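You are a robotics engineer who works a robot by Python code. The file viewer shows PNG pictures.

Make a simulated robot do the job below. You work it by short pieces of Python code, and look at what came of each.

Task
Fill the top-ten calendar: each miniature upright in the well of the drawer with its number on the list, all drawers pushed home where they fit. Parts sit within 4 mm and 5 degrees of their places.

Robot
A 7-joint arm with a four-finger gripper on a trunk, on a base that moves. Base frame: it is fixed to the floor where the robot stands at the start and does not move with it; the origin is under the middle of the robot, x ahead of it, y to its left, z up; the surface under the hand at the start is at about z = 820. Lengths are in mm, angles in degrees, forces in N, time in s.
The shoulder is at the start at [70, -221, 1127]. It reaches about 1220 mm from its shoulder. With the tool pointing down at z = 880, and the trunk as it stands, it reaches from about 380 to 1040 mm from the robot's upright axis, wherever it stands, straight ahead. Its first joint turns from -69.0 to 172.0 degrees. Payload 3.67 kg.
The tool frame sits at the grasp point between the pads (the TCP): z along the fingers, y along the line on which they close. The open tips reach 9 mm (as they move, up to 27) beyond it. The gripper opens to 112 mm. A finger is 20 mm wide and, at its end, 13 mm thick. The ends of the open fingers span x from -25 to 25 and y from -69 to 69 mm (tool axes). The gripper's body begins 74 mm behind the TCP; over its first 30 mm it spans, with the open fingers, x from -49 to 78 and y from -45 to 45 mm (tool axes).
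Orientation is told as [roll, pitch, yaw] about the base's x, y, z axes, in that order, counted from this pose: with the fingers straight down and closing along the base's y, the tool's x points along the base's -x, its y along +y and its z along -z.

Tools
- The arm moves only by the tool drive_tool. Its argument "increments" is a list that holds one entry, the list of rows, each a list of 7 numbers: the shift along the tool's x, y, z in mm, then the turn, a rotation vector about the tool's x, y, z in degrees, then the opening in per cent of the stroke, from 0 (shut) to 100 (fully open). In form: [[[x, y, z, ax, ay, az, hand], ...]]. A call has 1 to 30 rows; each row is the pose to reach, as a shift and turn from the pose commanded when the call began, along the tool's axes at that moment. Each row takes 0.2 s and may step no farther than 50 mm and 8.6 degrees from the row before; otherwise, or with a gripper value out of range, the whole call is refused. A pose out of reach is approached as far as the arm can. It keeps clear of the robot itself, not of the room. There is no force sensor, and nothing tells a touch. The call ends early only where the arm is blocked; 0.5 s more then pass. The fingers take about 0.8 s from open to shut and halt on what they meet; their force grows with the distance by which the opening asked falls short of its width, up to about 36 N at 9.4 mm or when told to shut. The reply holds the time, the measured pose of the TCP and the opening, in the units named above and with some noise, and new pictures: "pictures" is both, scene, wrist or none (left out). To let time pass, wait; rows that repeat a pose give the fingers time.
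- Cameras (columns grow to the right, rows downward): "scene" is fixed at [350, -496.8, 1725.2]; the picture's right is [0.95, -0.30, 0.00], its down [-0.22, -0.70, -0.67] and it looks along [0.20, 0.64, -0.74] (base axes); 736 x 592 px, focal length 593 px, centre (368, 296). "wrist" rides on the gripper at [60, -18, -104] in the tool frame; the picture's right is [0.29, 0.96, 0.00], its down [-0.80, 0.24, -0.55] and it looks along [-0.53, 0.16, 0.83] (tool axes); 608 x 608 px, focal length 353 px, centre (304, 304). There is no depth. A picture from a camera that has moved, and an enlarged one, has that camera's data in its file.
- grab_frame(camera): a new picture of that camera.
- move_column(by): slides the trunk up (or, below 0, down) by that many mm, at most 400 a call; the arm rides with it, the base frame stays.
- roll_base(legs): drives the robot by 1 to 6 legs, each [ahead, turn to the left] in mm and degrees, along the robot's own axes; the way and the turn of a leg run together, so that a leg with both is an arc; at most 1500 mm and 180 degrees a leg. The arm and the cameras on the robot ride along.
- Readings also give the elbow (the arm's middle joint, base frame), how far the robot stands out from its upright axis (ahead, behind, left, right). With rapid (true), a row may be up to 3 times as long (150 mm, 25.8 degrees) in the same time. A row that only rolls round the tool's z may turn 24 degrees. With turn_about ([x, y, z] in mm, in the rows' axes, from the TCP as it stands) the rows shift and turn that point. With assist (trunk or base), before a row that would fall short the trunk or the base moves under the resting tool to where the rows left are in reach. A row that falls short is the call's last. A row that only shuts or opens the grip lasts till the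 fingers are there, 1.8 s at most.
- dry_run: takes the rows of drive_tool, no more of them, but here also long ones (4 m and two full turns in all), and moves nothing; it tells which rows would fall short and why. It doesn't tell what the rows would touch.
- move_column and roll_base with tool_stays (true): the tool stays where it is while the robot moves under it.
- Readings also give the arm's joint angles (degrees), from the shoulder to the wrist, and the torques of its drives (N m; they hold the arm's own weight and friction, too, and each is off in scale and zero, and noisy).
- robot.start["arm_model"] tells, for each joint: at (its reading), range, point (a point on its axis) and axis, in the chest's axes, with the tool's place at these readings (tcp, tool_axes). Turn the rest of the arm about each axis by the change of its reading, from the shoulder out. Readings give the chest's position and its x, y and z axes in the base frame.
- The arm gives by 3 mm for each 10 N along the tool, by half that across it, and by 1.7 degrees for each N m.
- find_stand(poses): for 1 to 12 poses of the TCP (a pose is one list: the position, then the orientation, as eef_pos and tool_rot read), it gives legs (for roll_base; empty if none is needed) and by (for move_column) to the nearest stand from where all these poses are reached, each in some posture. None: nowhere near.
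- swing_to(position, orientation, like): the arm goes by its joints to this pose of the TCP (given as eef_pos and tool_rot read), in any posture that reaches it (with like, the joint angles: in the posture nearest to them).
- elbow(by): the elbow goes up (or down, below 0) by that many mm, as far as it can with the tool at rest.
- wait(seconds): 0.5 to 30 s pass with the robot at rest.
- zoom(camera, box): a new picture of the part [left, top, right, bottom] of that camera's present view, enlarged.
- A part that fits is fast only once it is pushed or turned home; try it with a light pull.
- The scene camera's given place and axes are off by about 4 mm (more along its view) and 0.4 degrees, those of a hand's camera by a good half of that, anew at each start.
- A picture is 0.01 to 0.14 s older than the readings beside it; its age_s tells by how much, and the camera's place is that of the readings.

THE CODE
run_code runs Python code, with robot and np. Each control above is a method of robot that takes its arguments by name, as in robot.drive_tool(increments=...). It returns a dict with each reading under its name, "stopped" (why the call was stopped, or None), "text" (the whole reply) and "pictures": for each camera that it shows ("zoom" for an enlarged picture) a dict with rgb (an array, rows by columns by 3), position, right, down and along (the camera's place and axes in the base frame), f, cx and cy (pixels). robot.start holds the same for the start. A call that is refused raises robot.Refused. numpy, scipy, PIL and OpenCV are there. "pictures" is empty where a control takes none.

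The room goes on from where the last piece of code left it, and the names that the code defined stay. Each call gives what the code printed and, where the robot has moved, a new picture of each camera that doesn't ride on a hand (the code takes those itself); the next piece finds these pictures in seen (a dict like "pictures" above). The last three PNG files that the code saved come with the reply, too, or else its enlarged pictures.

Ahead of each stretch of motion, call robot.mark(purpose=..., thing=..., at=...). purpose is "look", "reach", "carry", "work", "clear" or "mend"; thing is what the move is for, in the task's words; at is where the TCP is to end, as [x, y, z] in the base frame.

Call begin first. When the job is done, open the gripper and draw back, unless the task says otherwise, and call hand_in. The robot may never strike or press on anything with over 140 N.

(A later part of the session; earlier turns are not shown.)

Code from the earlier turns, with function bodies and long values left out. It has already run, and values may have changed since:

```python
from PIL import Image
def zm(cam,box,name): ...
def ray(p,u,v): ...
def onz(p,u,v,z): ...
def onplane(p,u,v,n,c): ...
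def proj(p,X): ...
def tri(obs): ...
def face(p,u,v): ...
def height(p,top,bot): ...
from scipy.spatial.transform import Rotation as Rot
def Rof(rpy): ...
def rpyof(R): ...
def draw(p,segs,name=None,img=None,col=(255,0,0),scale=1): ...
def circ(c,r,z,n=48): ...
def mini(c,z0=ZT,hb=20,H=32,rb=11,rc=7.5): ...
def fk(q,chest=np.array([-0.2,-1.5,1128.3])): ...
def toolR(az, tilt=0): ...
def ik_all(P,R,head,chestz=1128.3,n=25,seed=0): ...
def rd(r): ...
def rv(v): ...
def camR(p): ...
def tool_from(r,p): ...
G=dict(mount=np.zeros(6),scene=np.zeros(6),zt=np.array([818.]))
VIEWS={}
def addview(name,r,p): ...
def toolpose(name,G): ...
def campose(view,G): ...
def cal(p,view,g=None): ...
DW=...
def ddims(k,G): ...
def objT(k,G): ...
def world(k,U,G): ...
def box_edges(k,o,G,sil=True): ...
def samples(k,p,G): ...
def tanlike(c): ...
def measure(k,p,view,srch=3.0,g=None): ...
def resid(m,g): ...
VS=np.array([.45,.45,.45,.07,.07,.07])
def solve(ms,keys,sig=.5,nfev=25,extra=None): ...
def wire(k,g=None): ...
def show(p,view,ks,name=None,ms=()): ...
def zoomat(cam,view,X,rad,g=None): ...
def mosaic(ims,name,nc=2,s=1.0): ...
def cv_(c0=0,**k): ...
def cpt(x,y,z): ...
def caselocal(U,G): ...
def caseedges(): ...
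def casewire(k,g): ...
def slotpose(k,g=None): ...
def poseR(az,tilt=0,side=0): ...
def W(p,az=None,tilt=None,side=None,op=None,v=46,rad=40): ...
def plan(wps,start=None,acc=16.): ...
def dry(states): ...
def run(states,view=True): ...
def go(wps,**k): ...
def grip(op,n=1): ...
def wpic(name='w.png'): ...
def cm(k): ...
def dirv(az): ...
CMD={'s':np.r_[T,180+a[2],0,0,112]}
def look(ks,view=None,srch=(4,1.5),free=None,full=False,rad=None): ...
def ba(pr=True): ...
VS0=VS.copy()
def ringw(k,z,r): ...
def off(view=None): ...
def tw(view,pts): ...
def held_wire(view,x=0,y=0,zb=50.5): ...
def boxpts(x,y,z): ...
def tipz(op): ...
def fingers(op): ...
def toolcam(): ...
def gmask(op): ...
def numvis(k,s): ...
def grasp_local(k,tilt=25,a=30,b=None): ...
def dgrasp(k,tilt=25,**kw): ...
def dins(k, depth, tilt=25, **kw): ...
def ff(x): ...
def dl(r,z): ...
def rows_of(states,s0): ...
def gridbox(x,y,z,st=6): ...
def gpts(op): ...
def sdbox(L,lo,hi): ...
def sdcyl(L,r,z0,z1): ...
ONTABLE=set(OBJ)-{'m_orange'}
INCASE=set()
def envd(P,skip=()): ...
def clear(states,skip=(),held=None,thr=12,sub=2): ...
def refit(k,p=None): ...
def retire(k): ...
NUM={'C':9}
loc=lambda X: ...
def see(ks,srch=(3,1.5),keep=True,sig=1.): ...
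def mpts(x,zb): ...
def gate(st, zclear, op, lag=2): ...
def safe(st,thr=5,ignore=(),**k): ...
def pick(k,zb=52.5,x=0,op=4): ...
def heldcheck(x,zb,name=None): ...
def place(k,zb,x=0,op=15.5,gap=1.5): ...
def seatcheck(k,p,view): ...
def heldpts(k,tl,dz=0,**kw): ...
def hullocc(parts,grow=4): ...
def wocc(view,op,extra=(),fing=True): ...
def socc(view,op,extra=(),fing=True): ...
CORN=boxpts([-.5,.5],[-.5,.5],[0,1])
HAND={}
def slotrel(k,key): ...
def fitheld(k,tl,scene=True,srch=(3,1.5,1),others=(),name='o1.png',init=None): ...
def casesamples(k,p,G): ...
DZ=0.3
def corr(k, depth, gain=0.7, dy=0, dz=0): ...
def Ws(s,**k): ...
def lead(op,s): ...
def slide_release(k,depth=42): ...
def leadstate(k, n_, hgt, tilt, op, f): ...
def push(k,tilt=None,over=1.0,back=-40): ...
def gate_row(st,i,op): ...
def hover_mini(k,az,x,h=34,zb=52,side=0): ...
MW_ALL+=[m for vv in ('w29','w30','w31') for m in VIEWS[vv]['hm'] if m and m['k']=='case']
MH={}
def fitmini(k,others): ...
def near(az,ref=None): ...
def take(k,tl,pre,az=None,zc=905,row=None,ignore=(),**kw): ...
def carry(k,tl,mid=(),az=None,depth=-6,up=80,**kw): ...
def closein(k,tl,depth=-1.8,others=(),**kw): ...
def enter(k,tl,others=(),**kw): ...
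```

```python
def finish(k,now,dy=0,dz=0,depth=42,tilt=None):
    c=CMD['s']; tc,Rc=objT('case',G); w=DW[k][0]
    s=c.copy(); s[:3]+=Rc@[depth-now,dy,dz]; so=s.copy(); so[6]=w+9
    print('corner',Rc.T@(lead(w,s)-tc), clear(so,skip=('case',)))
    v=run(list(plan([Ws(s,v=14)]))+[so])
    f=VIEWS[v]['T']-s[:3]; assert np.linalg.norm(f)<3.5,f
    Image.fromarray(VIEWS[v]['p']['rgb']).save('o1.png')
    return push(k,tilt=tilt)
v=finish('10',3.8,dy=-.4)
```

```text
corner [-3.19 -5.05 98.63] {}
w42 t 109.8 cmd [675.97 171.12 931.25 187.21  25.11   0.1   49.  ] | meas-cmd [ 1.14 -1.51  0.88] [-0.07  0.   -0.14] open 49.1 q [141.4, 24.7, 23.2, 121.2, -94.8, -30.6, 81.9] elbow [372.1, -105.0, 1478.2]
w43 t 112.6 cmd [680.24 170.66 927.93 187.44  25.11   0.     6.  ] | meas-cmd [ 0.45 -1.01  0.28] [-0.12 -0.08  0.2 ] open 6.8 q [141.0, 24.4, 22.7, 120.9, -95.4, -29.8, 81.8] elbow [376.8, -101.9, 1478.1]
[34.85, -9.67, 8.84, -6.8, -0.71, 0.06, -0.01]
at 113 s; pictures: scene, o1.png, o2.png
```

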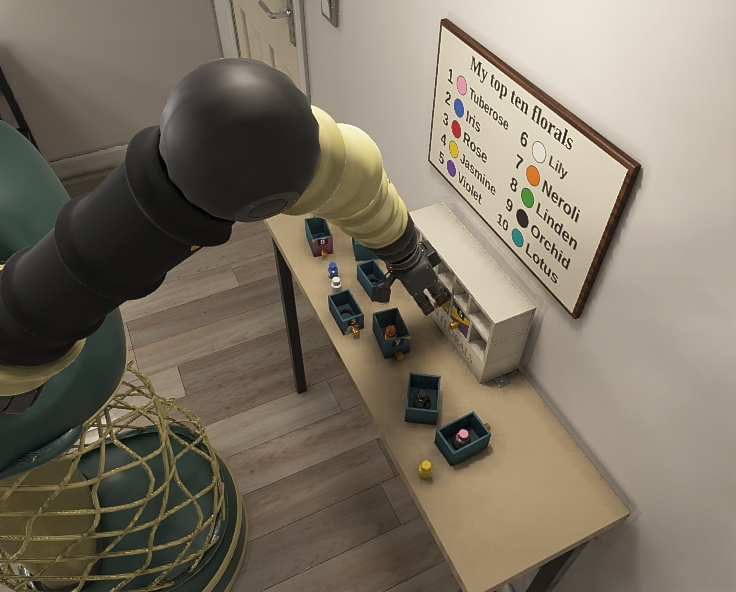

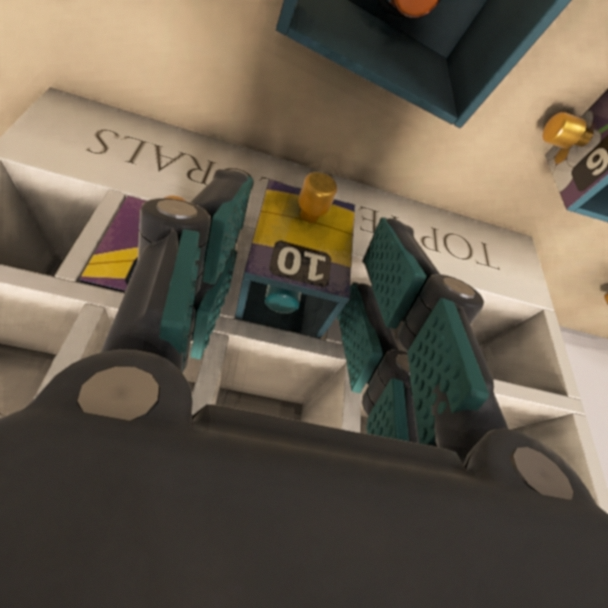

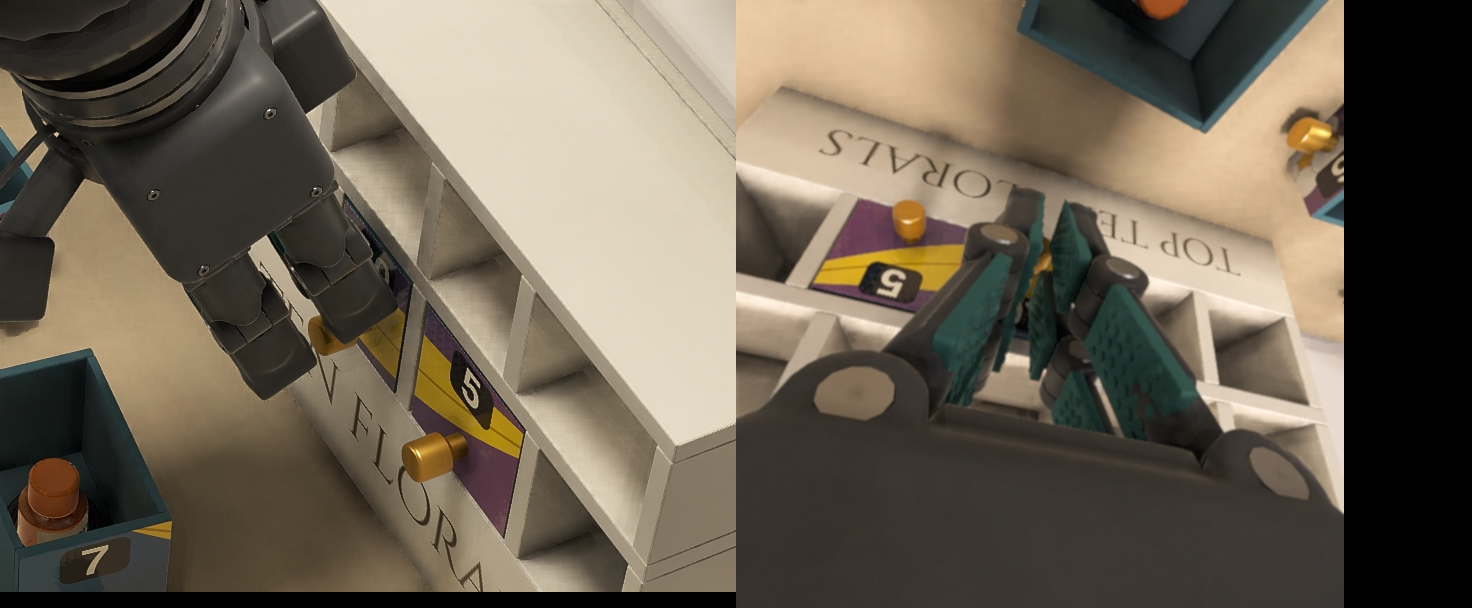

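```python
c=CMD['s']; nn=dirv(G['case'][2])
v=take('7',25,[W(c[:3]-nn*40+[0,0,8],rad=25)],az=G['d_7'][2]+360,row=4,ignore=('case',))
im0=VIEWS[v]['p']['rgb']
v=carry('7',25,mid=[],up=75)
rear,front,e=fitheld('7',25,others=['d_6']); mosaic([im0,VIEWS[v]['p']['rgb']],'w.png')
```

```text
16 rows; clear {'case': (8.8, 0.0), 'd_7': (7.0, 15.0)} 
w44 t 117.1 cmd [609.23 132.12 867.81 269.87  25.     0.    43.  ] | meas-cmd [-1.34  0.15 -0.27] [0.03 0.21 0.03] open 50.0 q [125.3, 52.9, 38.2, 118.1, -61.0, -41.5, -44.5] elbow [354.8, -302.5, 1292.5]
16 rows; clear {'held:table': (9.7, 0.0), 'held:case': (6.4, 15.0)} 
w45 t 120.9 cmd [612.57 287.25 928.59 187.44  25.     0.    43.  ] | meas-cmd [ 2.02  0.37 -0.02] [-0.04  0.   -0.03] open 50.0 q [139.1, 15.9, 33.0, 125.1, -98.4, -35.5, 98.7] elbow [396.9, -18.4, 1484.1]
rear [-3.61 -1.08  0.06] front [-78.41  -0.69   0.26] roll,pitch,yaw [ 0.15  0.15 -0.3 ] sd [0.25 0.26 0.19 0.23 0.34 0.34] 
n [(41, 0.04), (23, 0.03), (44, 0.09), (151, 0.19), (40, 0.7), (30, 0.08)] view [-0.12 -0.31 -0.73  0.   -0.02  0.02] hand [-17.61  -0.14  61.63]
at 121 s; pictures: scene, o1.png, w.png
```

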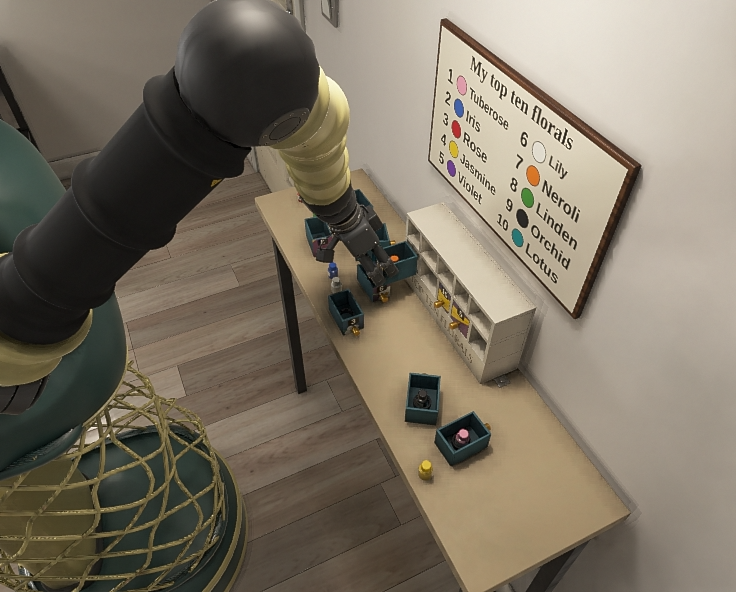

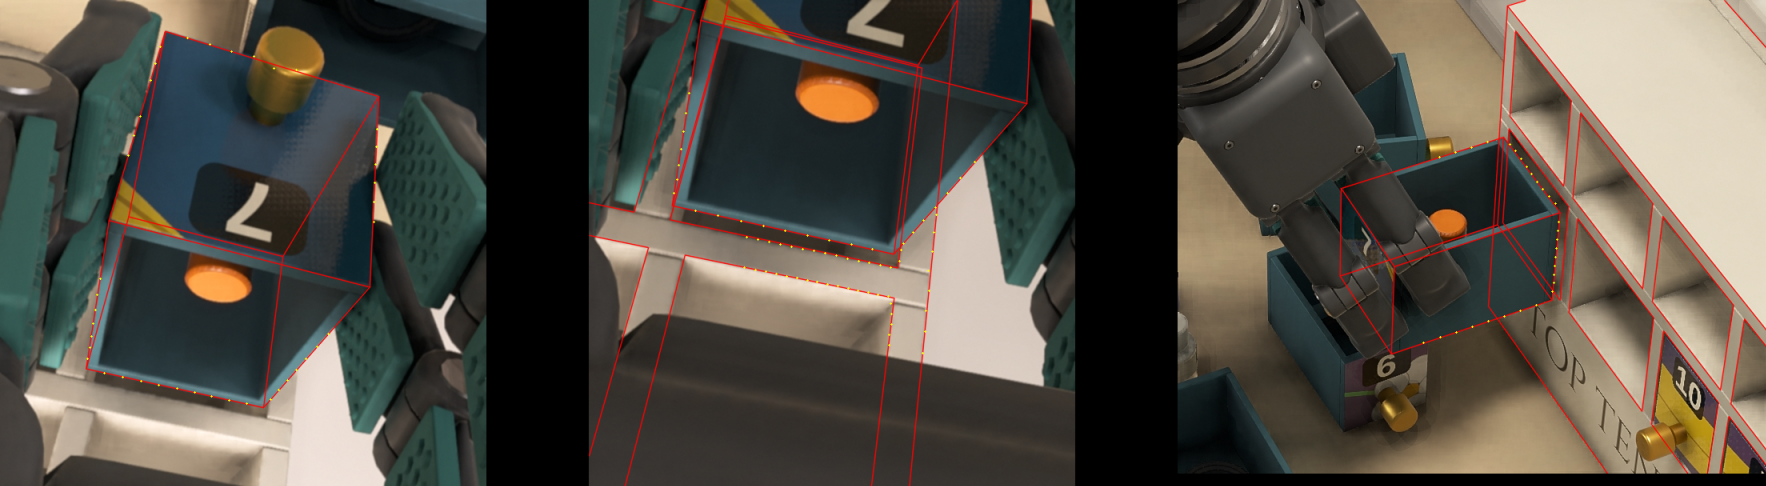

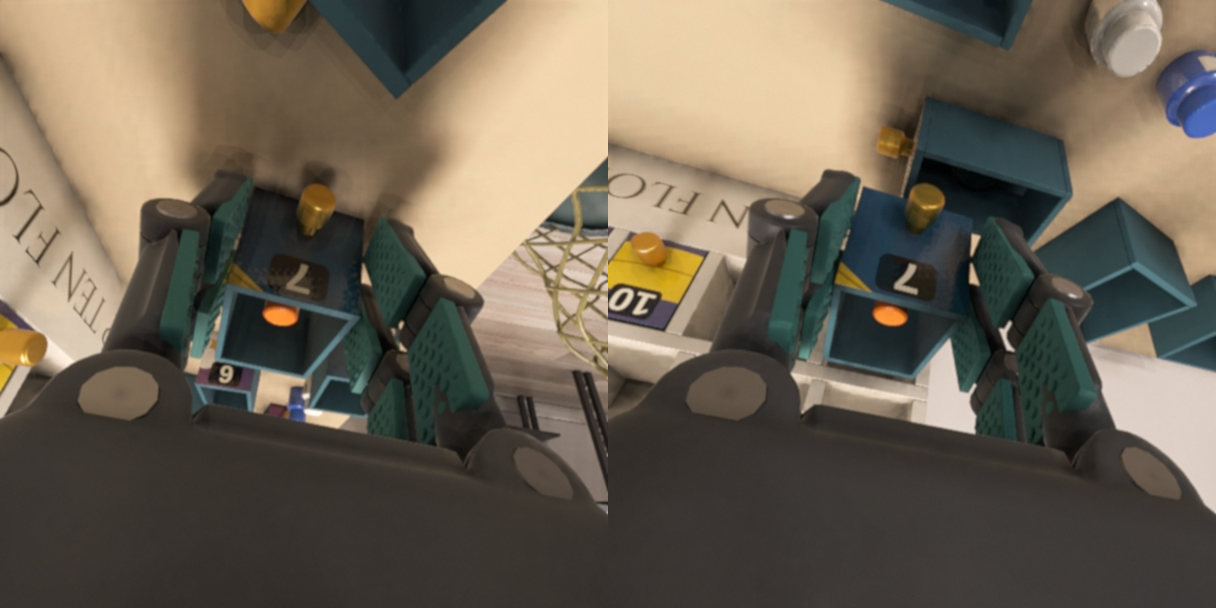

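```python
def enter(k,tl,dy=-.4,dz=0):
    v0=CMD['view']; rear,_,_=slotrel(k,'d_%s@%s'%(k,v0)); hand=HAND[k]
    ds=[min(rear[0]+1.2,-1.2),1,4] if rear[0]>-4.5 else [rear[0]+2,-1.5,1,4]
    v=run([corr(k,d,gain=.3,dy=dy,dz=dz) for d in ds])
    # rigid grip: place the drawer from the case alone
    key='d_%s@%s'%(k,v); pw2=robot.zoom(camera='wrist',box=[180,300,380,450])['pictures']['zoom']; pf=VIEWS[v]['p']
    def setd():
        T,R=toolpose(v,G); a=Rot.from_matrix(R@hand[1]).as_euler('ZYX',degrees=True); G[key]=np.r_[T+R@hand[0],a[0],a[2],a[1]]
    VS[:]=[.7,.7,.7,.1,.1,.1]
    try:
        for s in (2,1):
            setd(); oc=wocc(v,DW[k][0],[world(key,CORN,G)]); mc=[measure('case',p,v,s,occ=oc) for p in (pw2,pf)]; solve(mc,['v_'+v])
    finally: VS[:]=VS0
    setd(); r=slotrel(k,key); print('rear',r[0],'front',r[1],r[2],CMD['r']['joint torques'])
    ps=zoomat('scene','scene',slotpose(k)-dirv(G['case'][2])*20,55)
    mosaic([show(pw2,v,[key]),pw2['rgb'],ps['rgb']],'o1.png',nc=3,s=.8); return r
rear,front,e=enter('7',25,dy=-.4)
```

```text
w46 t 121.7 cmd [620.03 288.8  928.77 187.55  25.05  -0.05  43.  ] | meas-cmd [ 1.42  0.8  -1.19] [-0.02  0.13 -0.14] open 50.0 q [138.8, 15.6, 33.0, 124.1, -97.5, -35.3, 97.6] elbow [397.4, -16.6, 1489.0]
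rear [ 3.22 -0.37  0.14] front [-71.58   0.05   0.33] [ 0.07  0.14 -0.33] [34.97, 0.21, 8.61, -6.01, -0.69, -0.16, -0.03]
at 122 s; pictures: scene, o1.png
```

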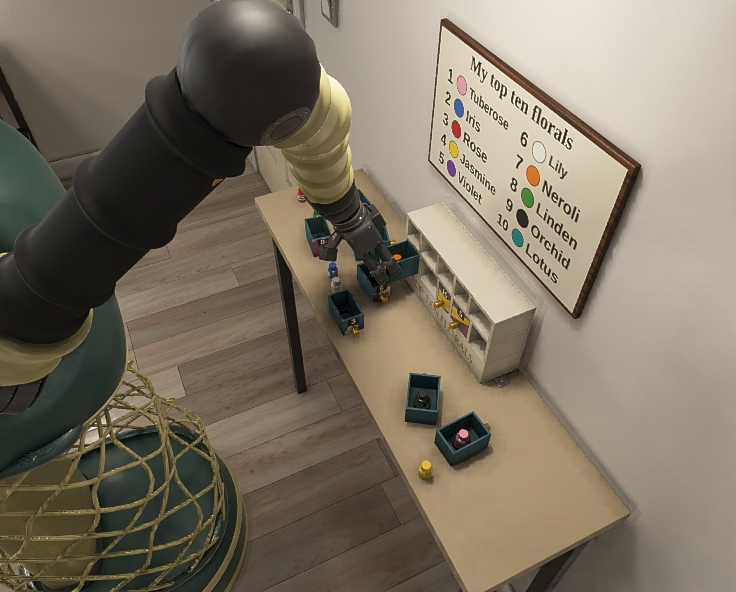

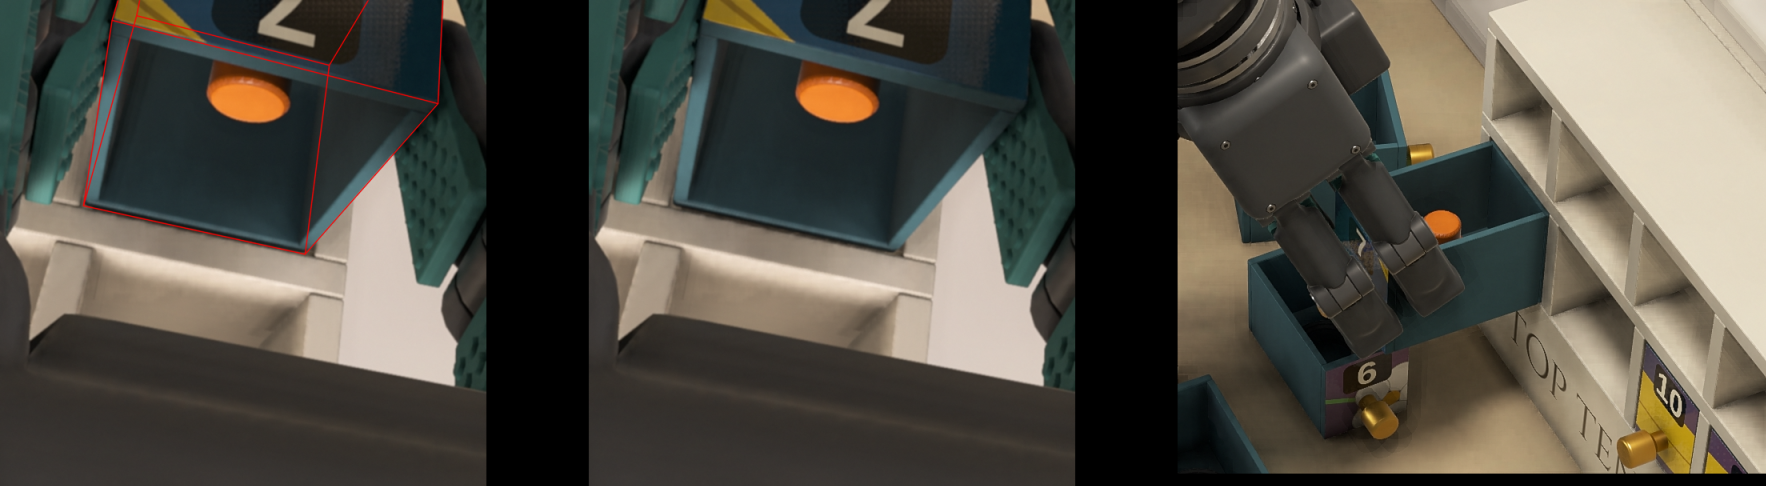

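```python
def push(k,tilt=None,over=1.6,back=-40,f=np.zeros(3)):
    c=CMD['s']; tilt=c[4] if tilt is None else tilt; hg=37 if DW[k][1]>45 else 34
    a=leadstate(k,back,hg,tilt,c[6],f); b=a.copy(); b[6]=6; e_=leadstate(k,over,hg,tilt,6,f)
    st=list(plan([Ws(a,v=25)]))+[a,b]+list(plan([Ws(leadstate(k,-8,hg,tilt,6,f),v=16,rad=4),Ws(e_,v=5)],start=b))
    print('push clear',clear(st,skip=('case',)))
    robot.mark(purpose='work',thing='drawer %s, pushed home'%NUM.get(k,k),at=list(e_[:3]))
    v=run(st); INCASE.add(k); print(CMD['r']['joint torques'])
    p=zoomat('scene','scene',slotpose(k),60); mosaic([p['rgb'],VIEWS[v]['p']['rgb']],'o2.png'); return v
def finish(k,now,dy=0,dz=0,depth=41.5,tilt=None):
    c=CMD['s']; tc,Rc=objT('case',G); w=DW[k][0]; f0=off()
    s=c.copy(); s[:3]+=Rc@[depth-now,dy,dz]; so=s.copy(); so[6]=w+9
    cn=Rc.T@(lead(w,s)+f0-tc); print('corner',cn, clear(so,skip=('case',))); assert cn[0]<-1.8
    v=run(list(plan([Ws(s,v=14)]))+[so])
    f=VIEWS[v]['T']-s[:3]; assert np.linalg.norm(f-f0)<3.5,f
    Image.fromarray(VIEWS[v]['p']['rgb']).save('o1.png')
    return push(k,tilt=tilt,f=(f+f0)/2)
v=finish('7',rear[0],dy=.3)
```

```text
corner [ -4.35 119.34  95.93] {}
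w47 t 123.0 cmd [657.95 294.05 928.77 187.55  25.05  -0.05  59.  ] | meas-cmd [ 1.47 -0.12 -0.88] [-0.07  0.28 -0.07] open 59.2 q [137.2, 15.1, 32.6, 119.0, -93.2, -34.5, 91.4] elbow [409.5, -12.0, 1478.2]
push clear {}
w48 t 126.4 cmd [663.73 294.54 928.83 187.44  25.05   0.     6.  ] | meas-cmd [0.56 0.83 1.5 ] [0.03 0.12 0.04] open 4.5 q [136.8, 15.2, 32.9, 118.4, -92.9, -34.7, 90.8] elbow [411.6, -12.7, 1474.9]
[35.85, -0.23, 8.77, -9.16, -1.29, 0.24, -0.02]
at 126 s; pictures: scene, o1.png, o2.png
```

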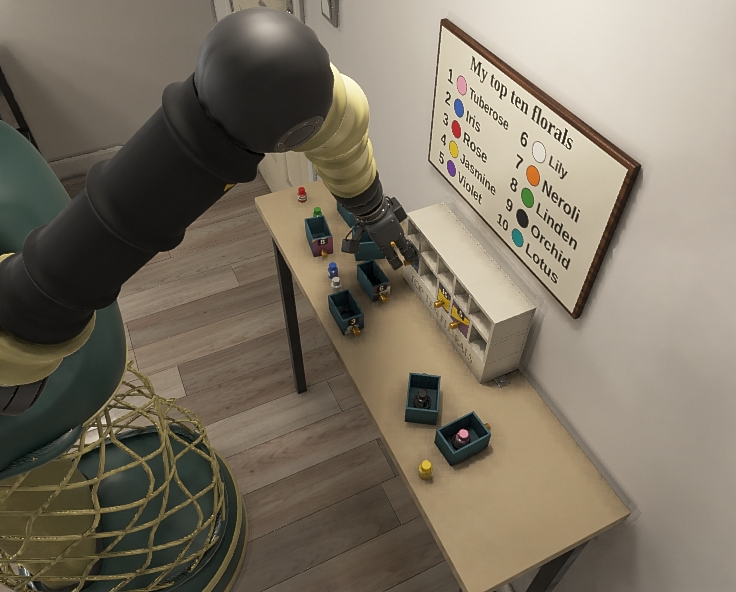

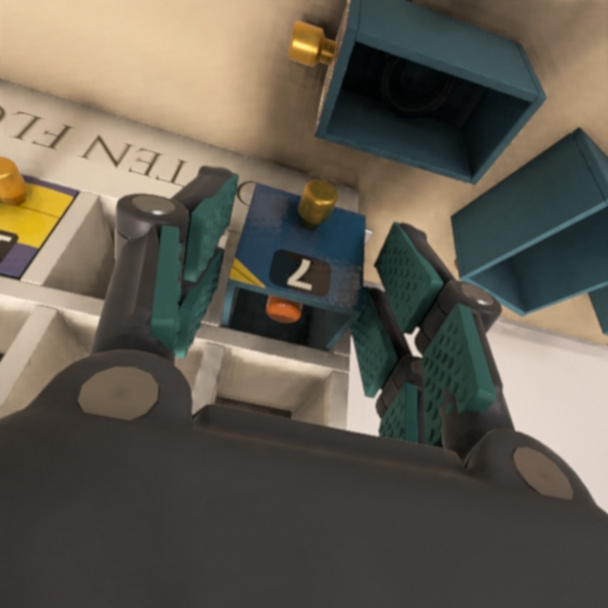

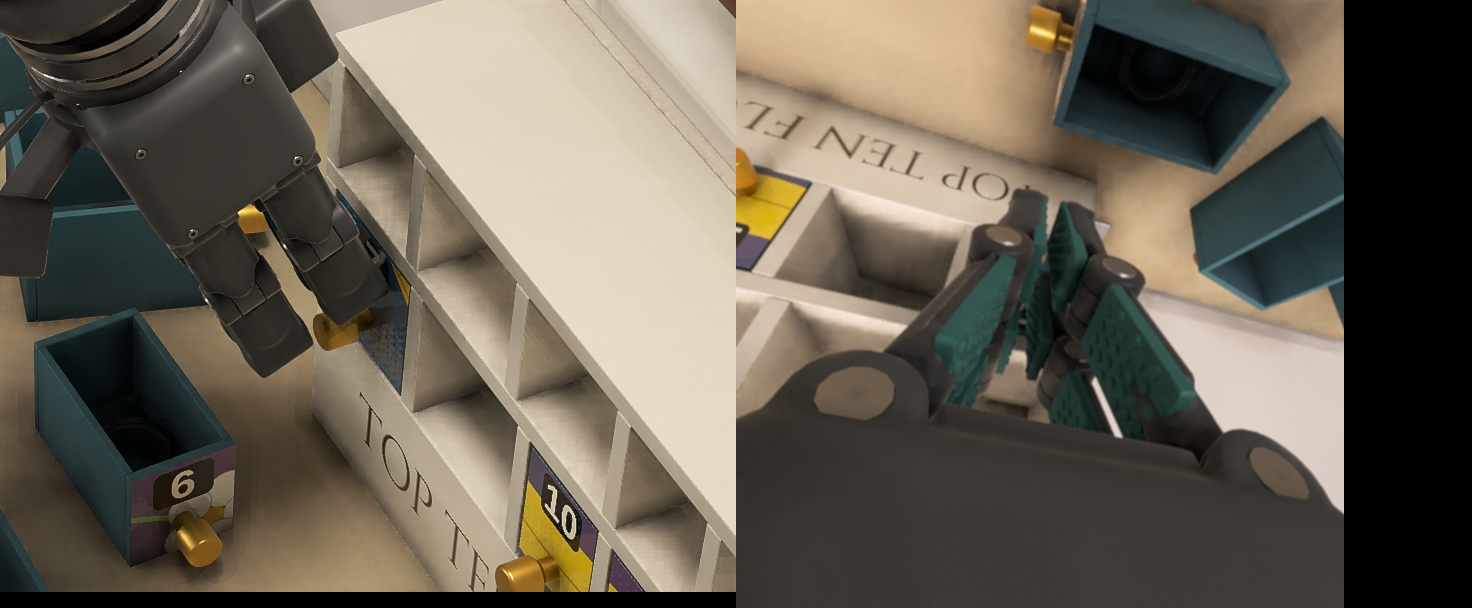

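```python
for az in (110,120,130,140,150,160,170,187):
    hv=hover_mini('m_red',az,20); g=hv-[0,0,34]
    print(az,numvis('A',np.r_[hv,az,0,0,28]),numvis('A',np.r_[g,az,0,0,16]),clear(np.r_[g,az,0,0,28],thr=15))
for az in (150,165,180,195,210,225):
    hv=hover_mini('m_green',az,20); print('green',az,clear(np.r_[hv-[0,0,34],az,0,0,26],thr=15))
```

```text
110 None None {'m_red': (5.3, 0.0)}
120 None None {'m_red': (5.2, 0.0)}
130 None None {'m_red': (5.2, 0.0)}
140 (np.float64(0.4), 224) None {'m_red': (5.2, 0.0)}
150 (np.float64(0.37), 223) None {'m_red': (5.2, 0.0)}
160 None None {'m_red': (5.2, 0.0)}
170 None None {'m_red': (5.3, 0.0)}
187 None None {'m_red': (5.5, 0.0)}
green 150 {'m_green': (4.2, 0.0), 'd_A': (2.2, 0.0), 'd_8': (6.1, 0.0)}
green 165 {'m_green': (4.3, 0.0), 'd_A': (2.4, 0.0), 'd_8': (11.8, 0.0)}
green 180 {'m_green': (4.4, 0.0), 'd_A': (6.9, 0.0), 'd_8': (14.5, 0.0)}
green 195 {'m_green': (4.6, 0.0), 'd_A': (6.9, 0.0), 'd_8': (14.1, 0.0)}
green 210 {'m_green': (4.8, 0.0), 'd_A': (2.7, 0.0)}
green 225 {'m_green': (5.0, 0.0), 'd_A': (2.1, 0.0)}
at 126 s; pictures: none, as the robot has not moved
```

```python
c=CMD['s']; az=146; hv=hover_mini('m_red',az,20)
wps=[W(c[:3]-nn*55+[0,5,18],rad=30),W(hv+[0,-25,50],az=az,tilt=0,side=0,rad=35),W(hv+[0,0,22],rad=12,v=22),W(hv,v=12)]
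st=safe(gate_row(plan(wps),4,28),ignore=('case','k_7'))
robot.mark(purpose='reach',thing='Rose miniature (red)',at=list(hv-[0,0,34]))
v=run(st); wpic()
ms=see(['m_red','m_green','d_A','d_8'])
t,R=objT('d_A',G)
mosaic([show(VIEWS[v]['ps']['m_red'],v,['m_red'],ms=ms[:1]),np.rot90(zoomat('wrist',v,t+R@[37,0,28],30)['rgb'],2)],'o2.png')
```

```text
13 rows; clear {'case': (9.0, 0.0)} 
w49 t 129.5 cmd [564.52 637.5  905.06 146.     0.     0.    28.  ] | meas-cmd [ 1.73 -0.72  0.65] [ 0.23 -0.01  0.02] open 28.3 q [122.5, -11.4, 53.1, 87.5, -47.8, -55.3, 112.7] elbow [458.3, 238.7, 1381.0]
w49 [-0.09  0.97 -0.16 -0.03  0.03  0.06] [('m_red', 37, 0.2), ('m_green', 22, 0.09), ('d_8', 29, 0.08)]
offset [1.64 0.25 0.49]
at 129 s; pictures: scene, w.png, o2.png
```

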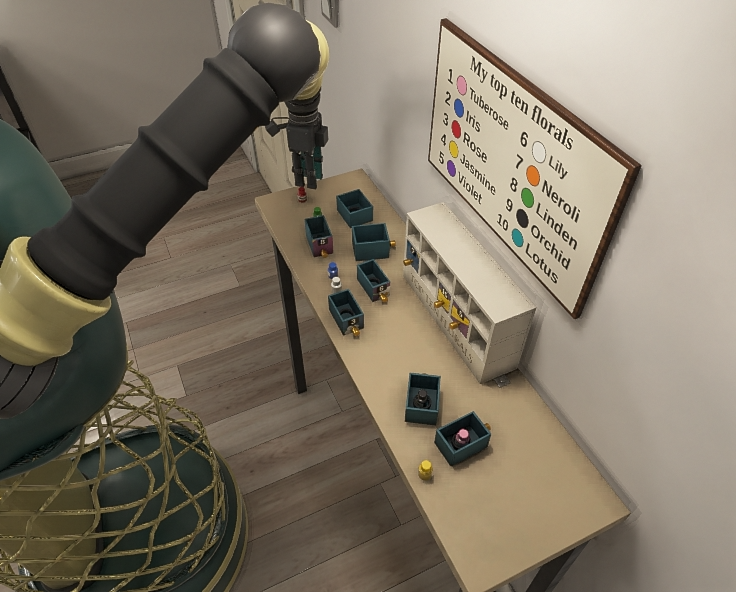

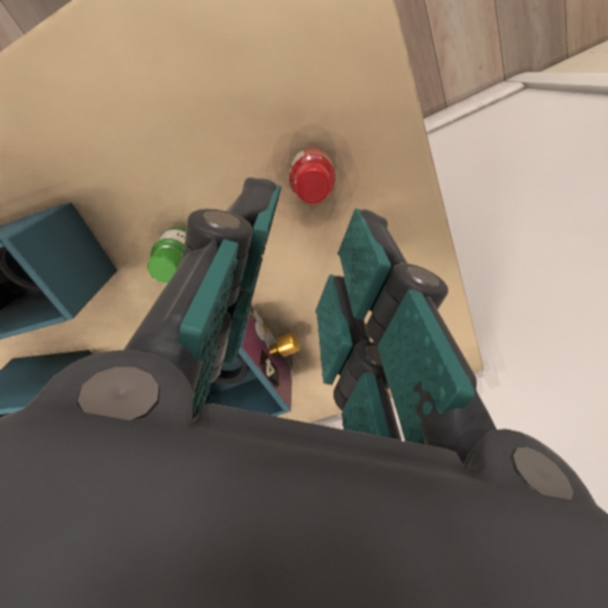

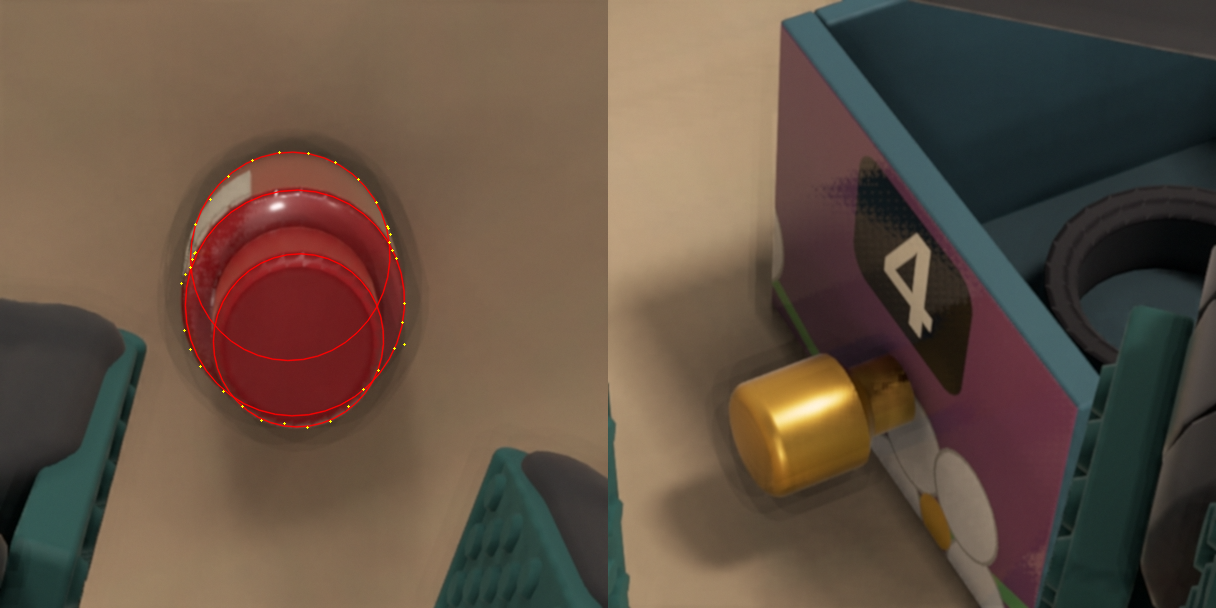

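```python
NUM.update(A=4,B=2)
def to_well(km,kd,az,others,mid=(),name='',op=16,look_=()):
    x,y,zb=MH[km]; d=cm(kd); c=CMD['s']; h=DW[kd[2:]][1]+1; hv=d-poseR(az)@[x,y,0]+[-.3,-.3,h+6+zb]
    print('at release',clear(np.r_[hv[:2],d[2]+4+zb,az,0,0,op+7],thr=15))
    wps=[W([c[0],c[1],948],rad=40)]+list(mid)+[W([hv[0],hv[1],max(hv[2]+26,950)],az=az,rad=24),W(hv,v=12)]
    st=safe(plan(wps),held=(op,mpts(x,zb)),ignore=('held:table',))
    robot.mark(purpose='carry',thing=name,at=[hv[0],hv[1],d[2]+4+zb])
    v=run(st); wpic()
    ms=see([kd]+list(others))
    return draw(cal(VIEWS[v]['ps'][kd],v),held_wire(v,x,y,zb)+wire(kd))
v=pick('m_red',zb=51,x=20.3,op=9)
im0=fitmini('m_red',['m_green','d_8'])
assert 18<MH['m_red'][0]<22.5 and 15<CMD['r']['gripper_width']<17
im1=to_well('m_red','d_3',G['d_3'][2]+270,['d_6','m_white','m_blue'],name='Rose miniature to the well of drawer 3')
mosaic([im0,im1],'o2.png')
```

```text
w50 t 131.1 cmd [563.63 637.78 869.57 146.     0.     0.     9.  ] | meas-cmd [ 0.01 -0.59  0.94] [ 0.16  0.07 -0.01] open 15.8 q [120.6, -12.5, 51.4, 87.6, -49.1, -52.9, 113.6] elbow [462.9, 247.7, 1362.3]
in hand [19.78  0.16 51.65] view [ 0.6   0.07  0.15 -0.01  0.01  0.05]
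at release {'d_3': (1.5, 0.0)}
14 rows; clear {'held:table': (7.6, 0.0), 'held:d_3': (10.1, 13.0)} 
w51 t 134.5 cmd [562.81 255.29 919.71 186.82   0.     0.     9.  ] | meas-cmd [-0.71 -1.25 -1.36] [-0.12  0.05 -0.31] open 15.8 q [130.0, 28.9, 44.0, 120.9, -67.8, -54.9, 68.6] elbow [428.8, -123.9, 1405.6]
w51 [ 0.11 -0.52  0.12  0.03 -0.02  0.02] [('d_3', 46, 0.09), ('d_6', 15, 0.65), ('m_white', 42, 0.18), ('m_blue', 42, 0.1)]
offset [-0.6  -1.77 -1.23]
at 134 s; pictures: scene, w.png, o2.png
```

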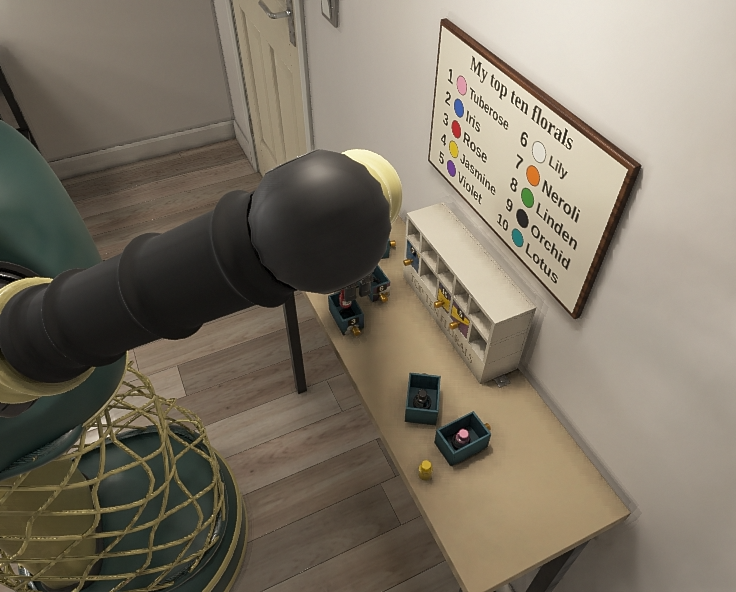

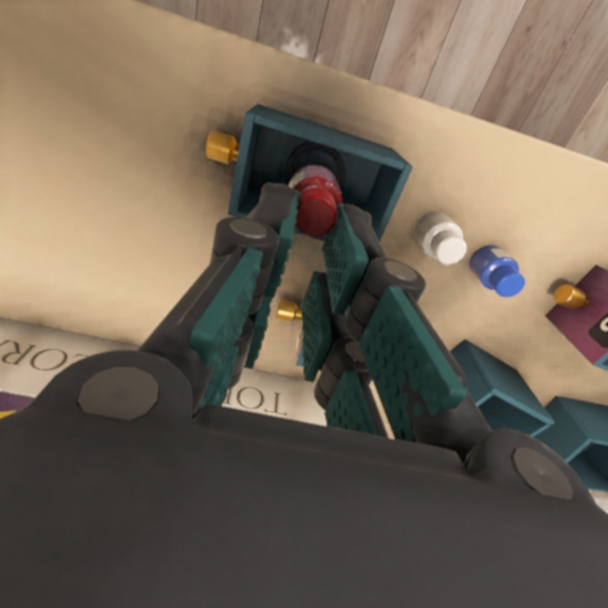

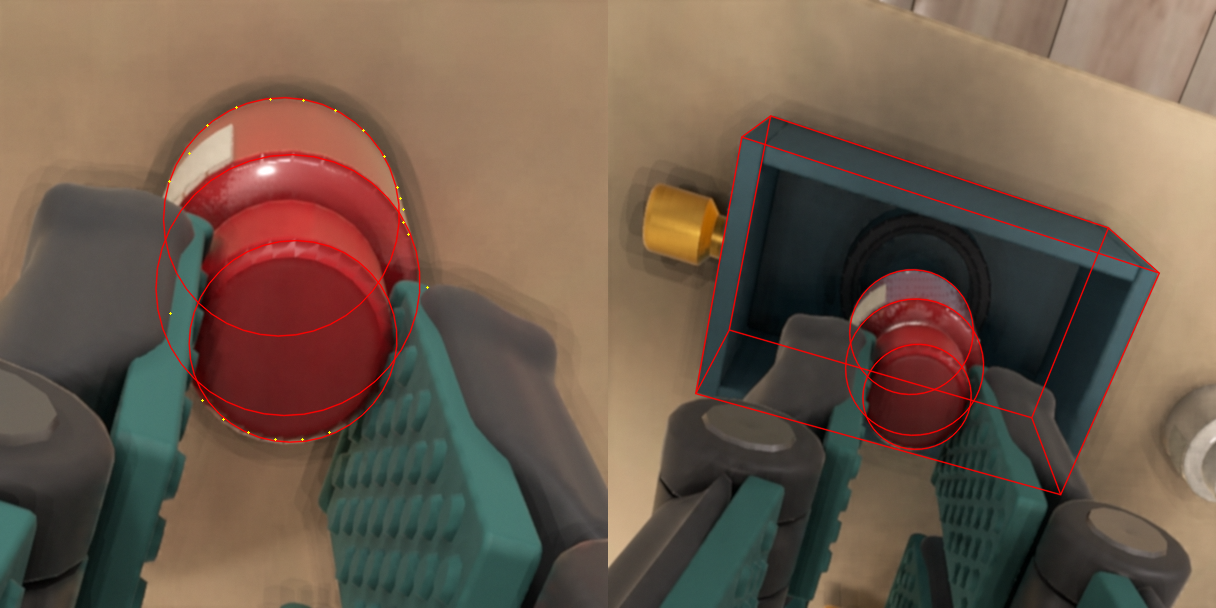

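```python
MW_ALL[:]=[m for m in MW_ALL if not(m['view']=='w51' and m['k']=='d_6')]
def offd(): return .4*off()+np.array([.2,.1,.5])
def pick(k,zb=52,x=0,op=4):
    b=cm(k); c=CMD['s']; R=poseR(*c[3:6]); tgt=b-R@[x,0,zb]-offd()
    st=plan([W(tgt,v=13)]); s=st[-1].copy(); s[6]=op
    v=run(list(st)+[s]); ONTABLE.discard(k); return v
def place(k,zb,x=0,op=15.5,gap=1.3):
    d=cm(k); c=CMD['s']; R=poseR(*c[3:6]); tgt=d+[0,0,3+gap]-R@[x,0,zb]-offd()
    st=plan([W(tgt+[0,0,25],v=18,rad=8),W(tgt,v=10)]); s=st[-1].copy(); s[6]=op
    v=run(list(st)+[s])
    p=zoomat('wrist',v,tw(v,[[x,0,zb-18]])[0],42); Image.fromarray(p['rgb']).save('o1.png')
    T,R=toolpose(v,G); print('well in tool',R.T@(d-T)); return v
v=place('d_3',MH['m_red'][2],x=20.1,op=23)
ms=see(['d_3','m_white','m_blue'],keep=False); T,R=toolpose(v,G); print('well in tool',R.T@(cm('d_3')-T))
```

```text
w52 t 135.9 cmd [563.45 256.4  875.   186.82   0.     0.    23.  ] | meas-cmd [ 0.08 -1.8  -0.96] [-0.08  0.17  0.22] open 23.0 q [126.5, 27.4, 42.1, 120.6, -71.7, -51.5, 70.4] elbow [445.3, -111.1, 1388.5]
well in tool [19.9   1.34 55.05]
w52 [ 0.31  0.29 -0.42 -0.05 -0.04 -0.1 ] [('d_3', 39, 0.15), ('m_white', 38, 0.17), ('m_blue', 39, 0.15)]
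offset [ 0.39 -1.52 -1.38]
well in tool [20.27  1.11 54.61]
at 136 s; pictures: scene, o1.png
```

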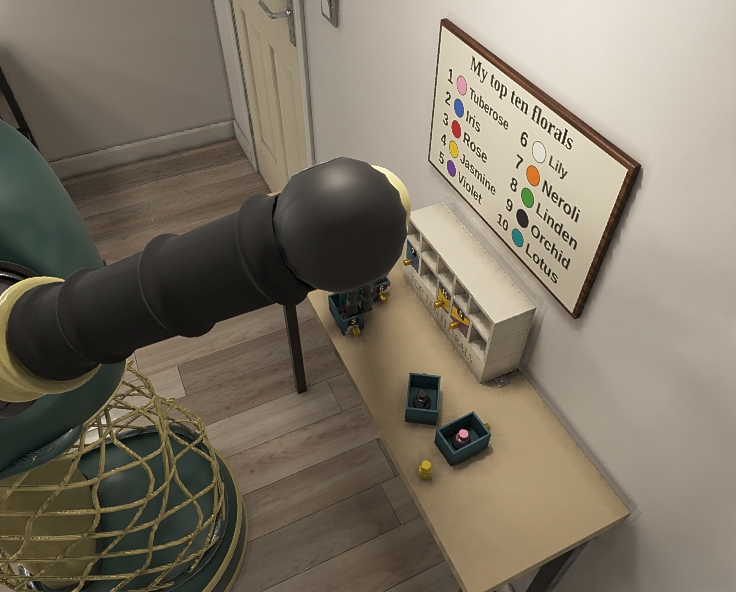

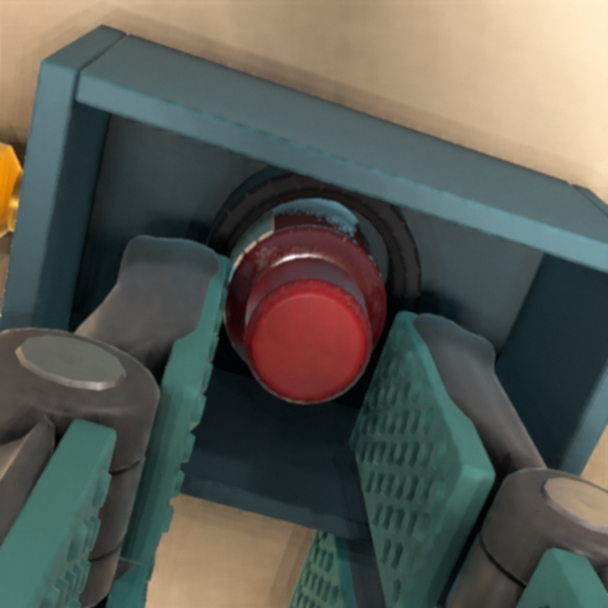

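```python
def offd(): return .6*off()+np.array([.15,.05,.3])
c=CMD['s']
v=take('3',25,[W([c[0],c[1],903],v=18,rad=4),W([c[0],c[1],928],rad=15)],az=G['d_3'][2]+360,zc=898)
im0=VIEWS[v]['p']['rgb']
v=carry('3',25,up=90)
rear,front,e=fitheld('3',25); mosaic([im0,VIEWS[v]['p']['rgb']],'w.png')
```

```text
18 rows; clear {'d_3': (2.6, 0.0), 'table': (11.0, 17.0)} 
w53 t 140.4 cmd [548.36 212.19 863.2  276.82  25.     0.    38.  ] | meas-cmd [ 1.63 -0.75 -0.33] [ 0.04 -0.02 -0.09] open 45.2 q [115.6, 51.5, 51.1, 124.5, -72.0, -44.3, -33.8] elbow [384.7, -285.7, 1254.9]
18 rows; clear {'held:table': (8.9, 0.0), 'held:case': (6.4, 17.0)} 
w54 t 144.4 cmd [612.07 289.71 984.79 187.44  25.     0.    38.  ] | meas-cmd [ 1.09 -0.11 -0.88] [ 0.03 -0.16 -0.21] open 45.2 q [132.6, 29.0, 49.1, 124.8, -95.6, -54.0, 89.5] elbow [411.6, -125.4, 1425.4]
rear [-5.48  0.08 -0.04] front [-80.28  -0.06   0.14] roll,pitch,yaw [-0.15  0.13  0.11] sd [0.24 0.3  0.2  0.24 0.42 0.31] 
n [(41, 0.07), (24, 0.05), (44, 0.07), (284, 0.27), (32, 0.14)] view [-0.6   0.92 -0.35 -0.21 -0.02 -0.02] hand [-19.22  -0.01  57.04]
at 144 s; pictures: scene, o1.png, w.png
```

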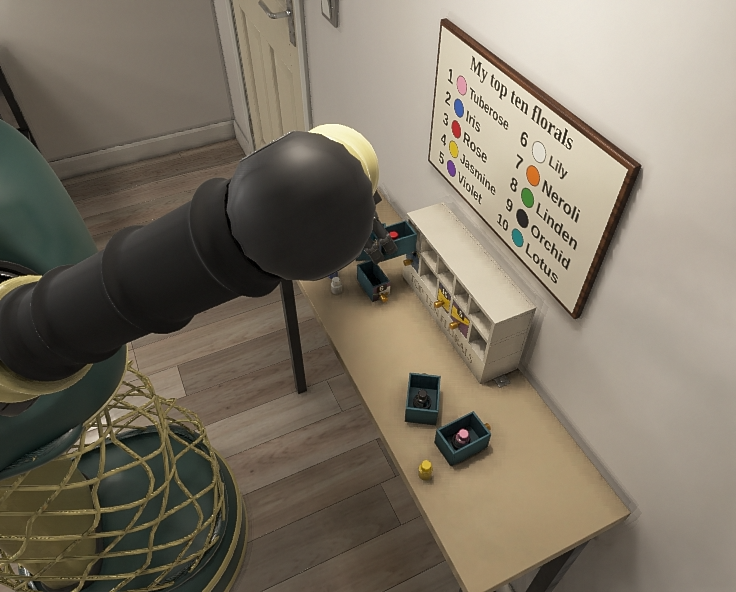

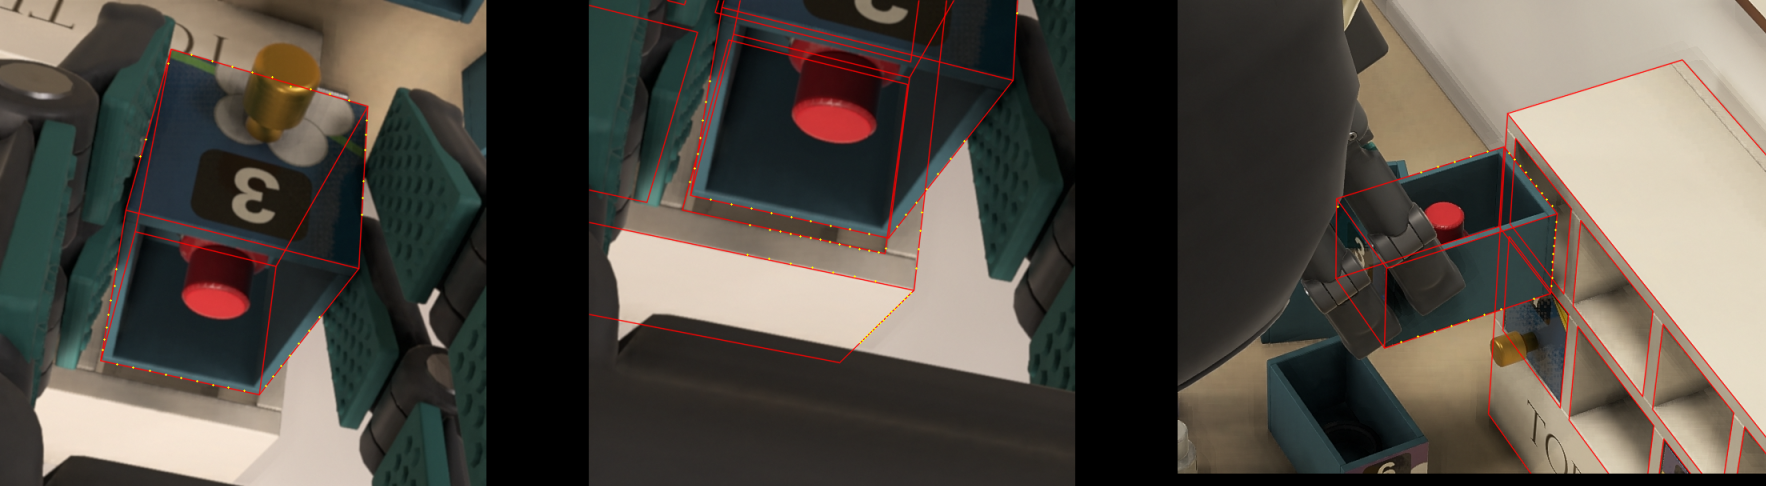

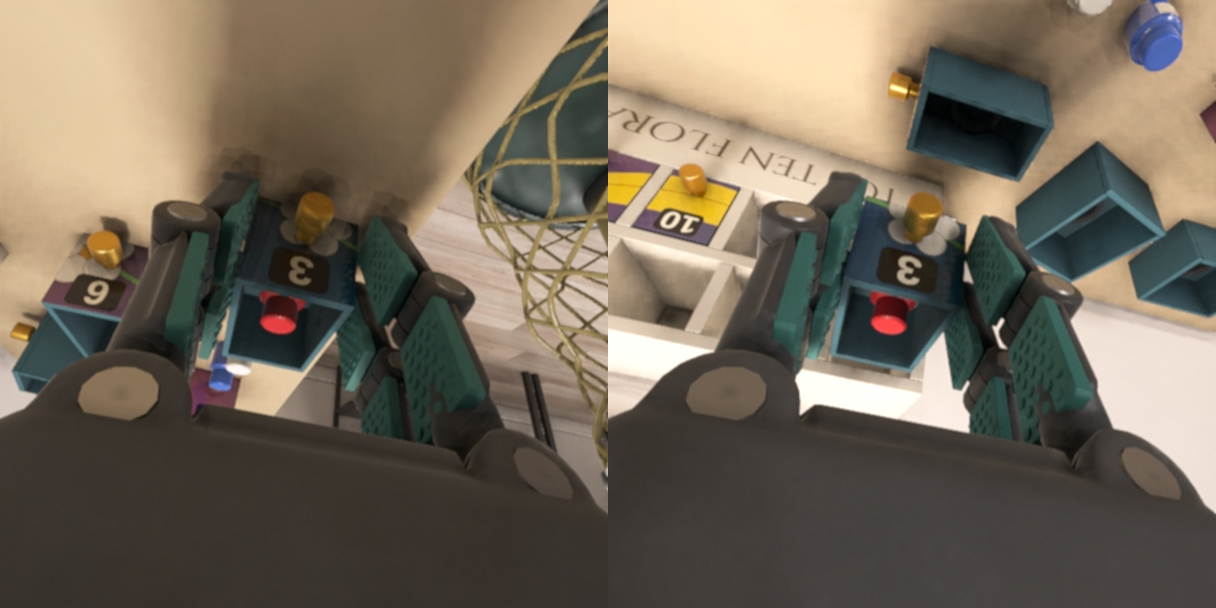

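```python
rear,front,e=enter('3',25,dy=-.25)
```

```text
w55 t 145.7 cmd [621.49 290.64 985.08 187.38  25.04   0.05  38.  ] | meas-cmd [ 0.1  -0.88 -0.41] [ 0.02  0.15 -0.01] open 45.2 q [132.4, 28.9, 49.0, 123.6, -94.7, -53.7, 88.0] elbow [413.7, -122.5, 1426.0]
rear [ 3.06 -0.56  1.1 ] front [-71.74  -0.78   1.71] [0.05 0.47 0.17] [35.58, -4.63, 12.89, -6.51, -1.11, -0.1, -0.03]
at 146 s; pictures: scene, o1.png
```

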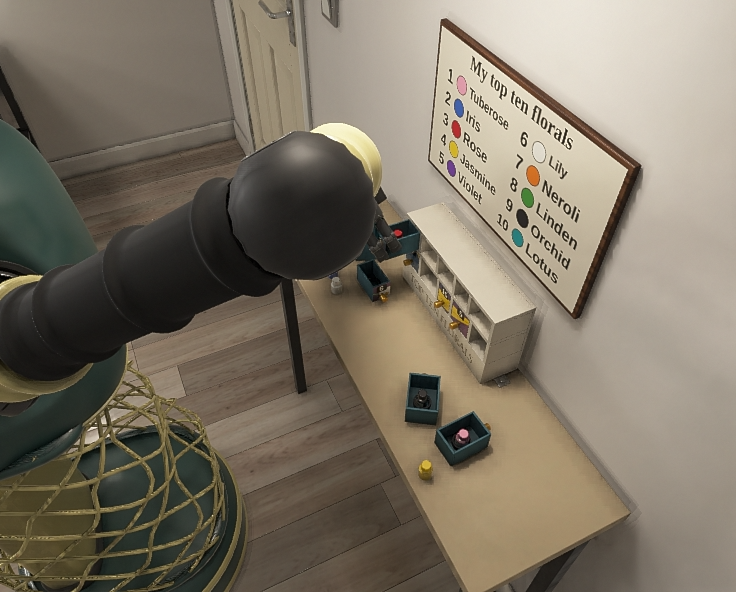

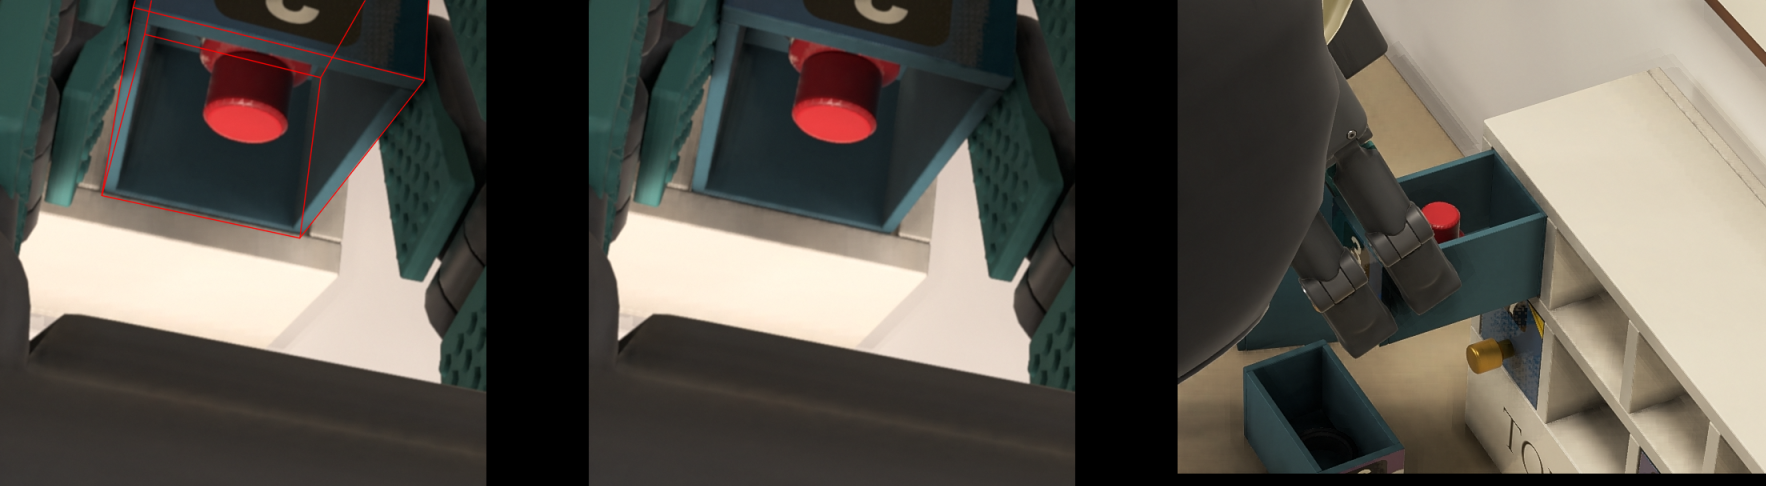

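```python
v=finish('3',rear[0],dy=.4,dz=-.9)
```

```text
corner [ -3.65 121.24 151.89] {}
w56 t 147.0 cmd [659.56 296.01 984.18 187.38  25.04   0.05  54.  ] | meas-cmd [-0.51  0.11 -0.15] [-0.1  -0.05 -0.06] open 54.4 q [130.5, 28.0, 49.1, 118.6, -93.5, -53.2, 84.2] elbow [424.3, -116.5, 1416.2]
push clear {}
w57 t 149.7 cmd [665.07 296.88 985.82 187.44  25.04   0.     6.  ] | meas-cmd [-1.85 -1.16  0.5 ] [-0.04  0.03 -0.09] open 7.1 q [130.6, 28.0, 49.1, 118.0, -92.8, -53.1, 83.3] elbow [424.3, -116.5, 1416.2]
[35.76, -4.67, 12.23, -9.35, -2.05, 0.29, -0.01]
at 150 s; pictures: scene, o1.png, o2.png
```

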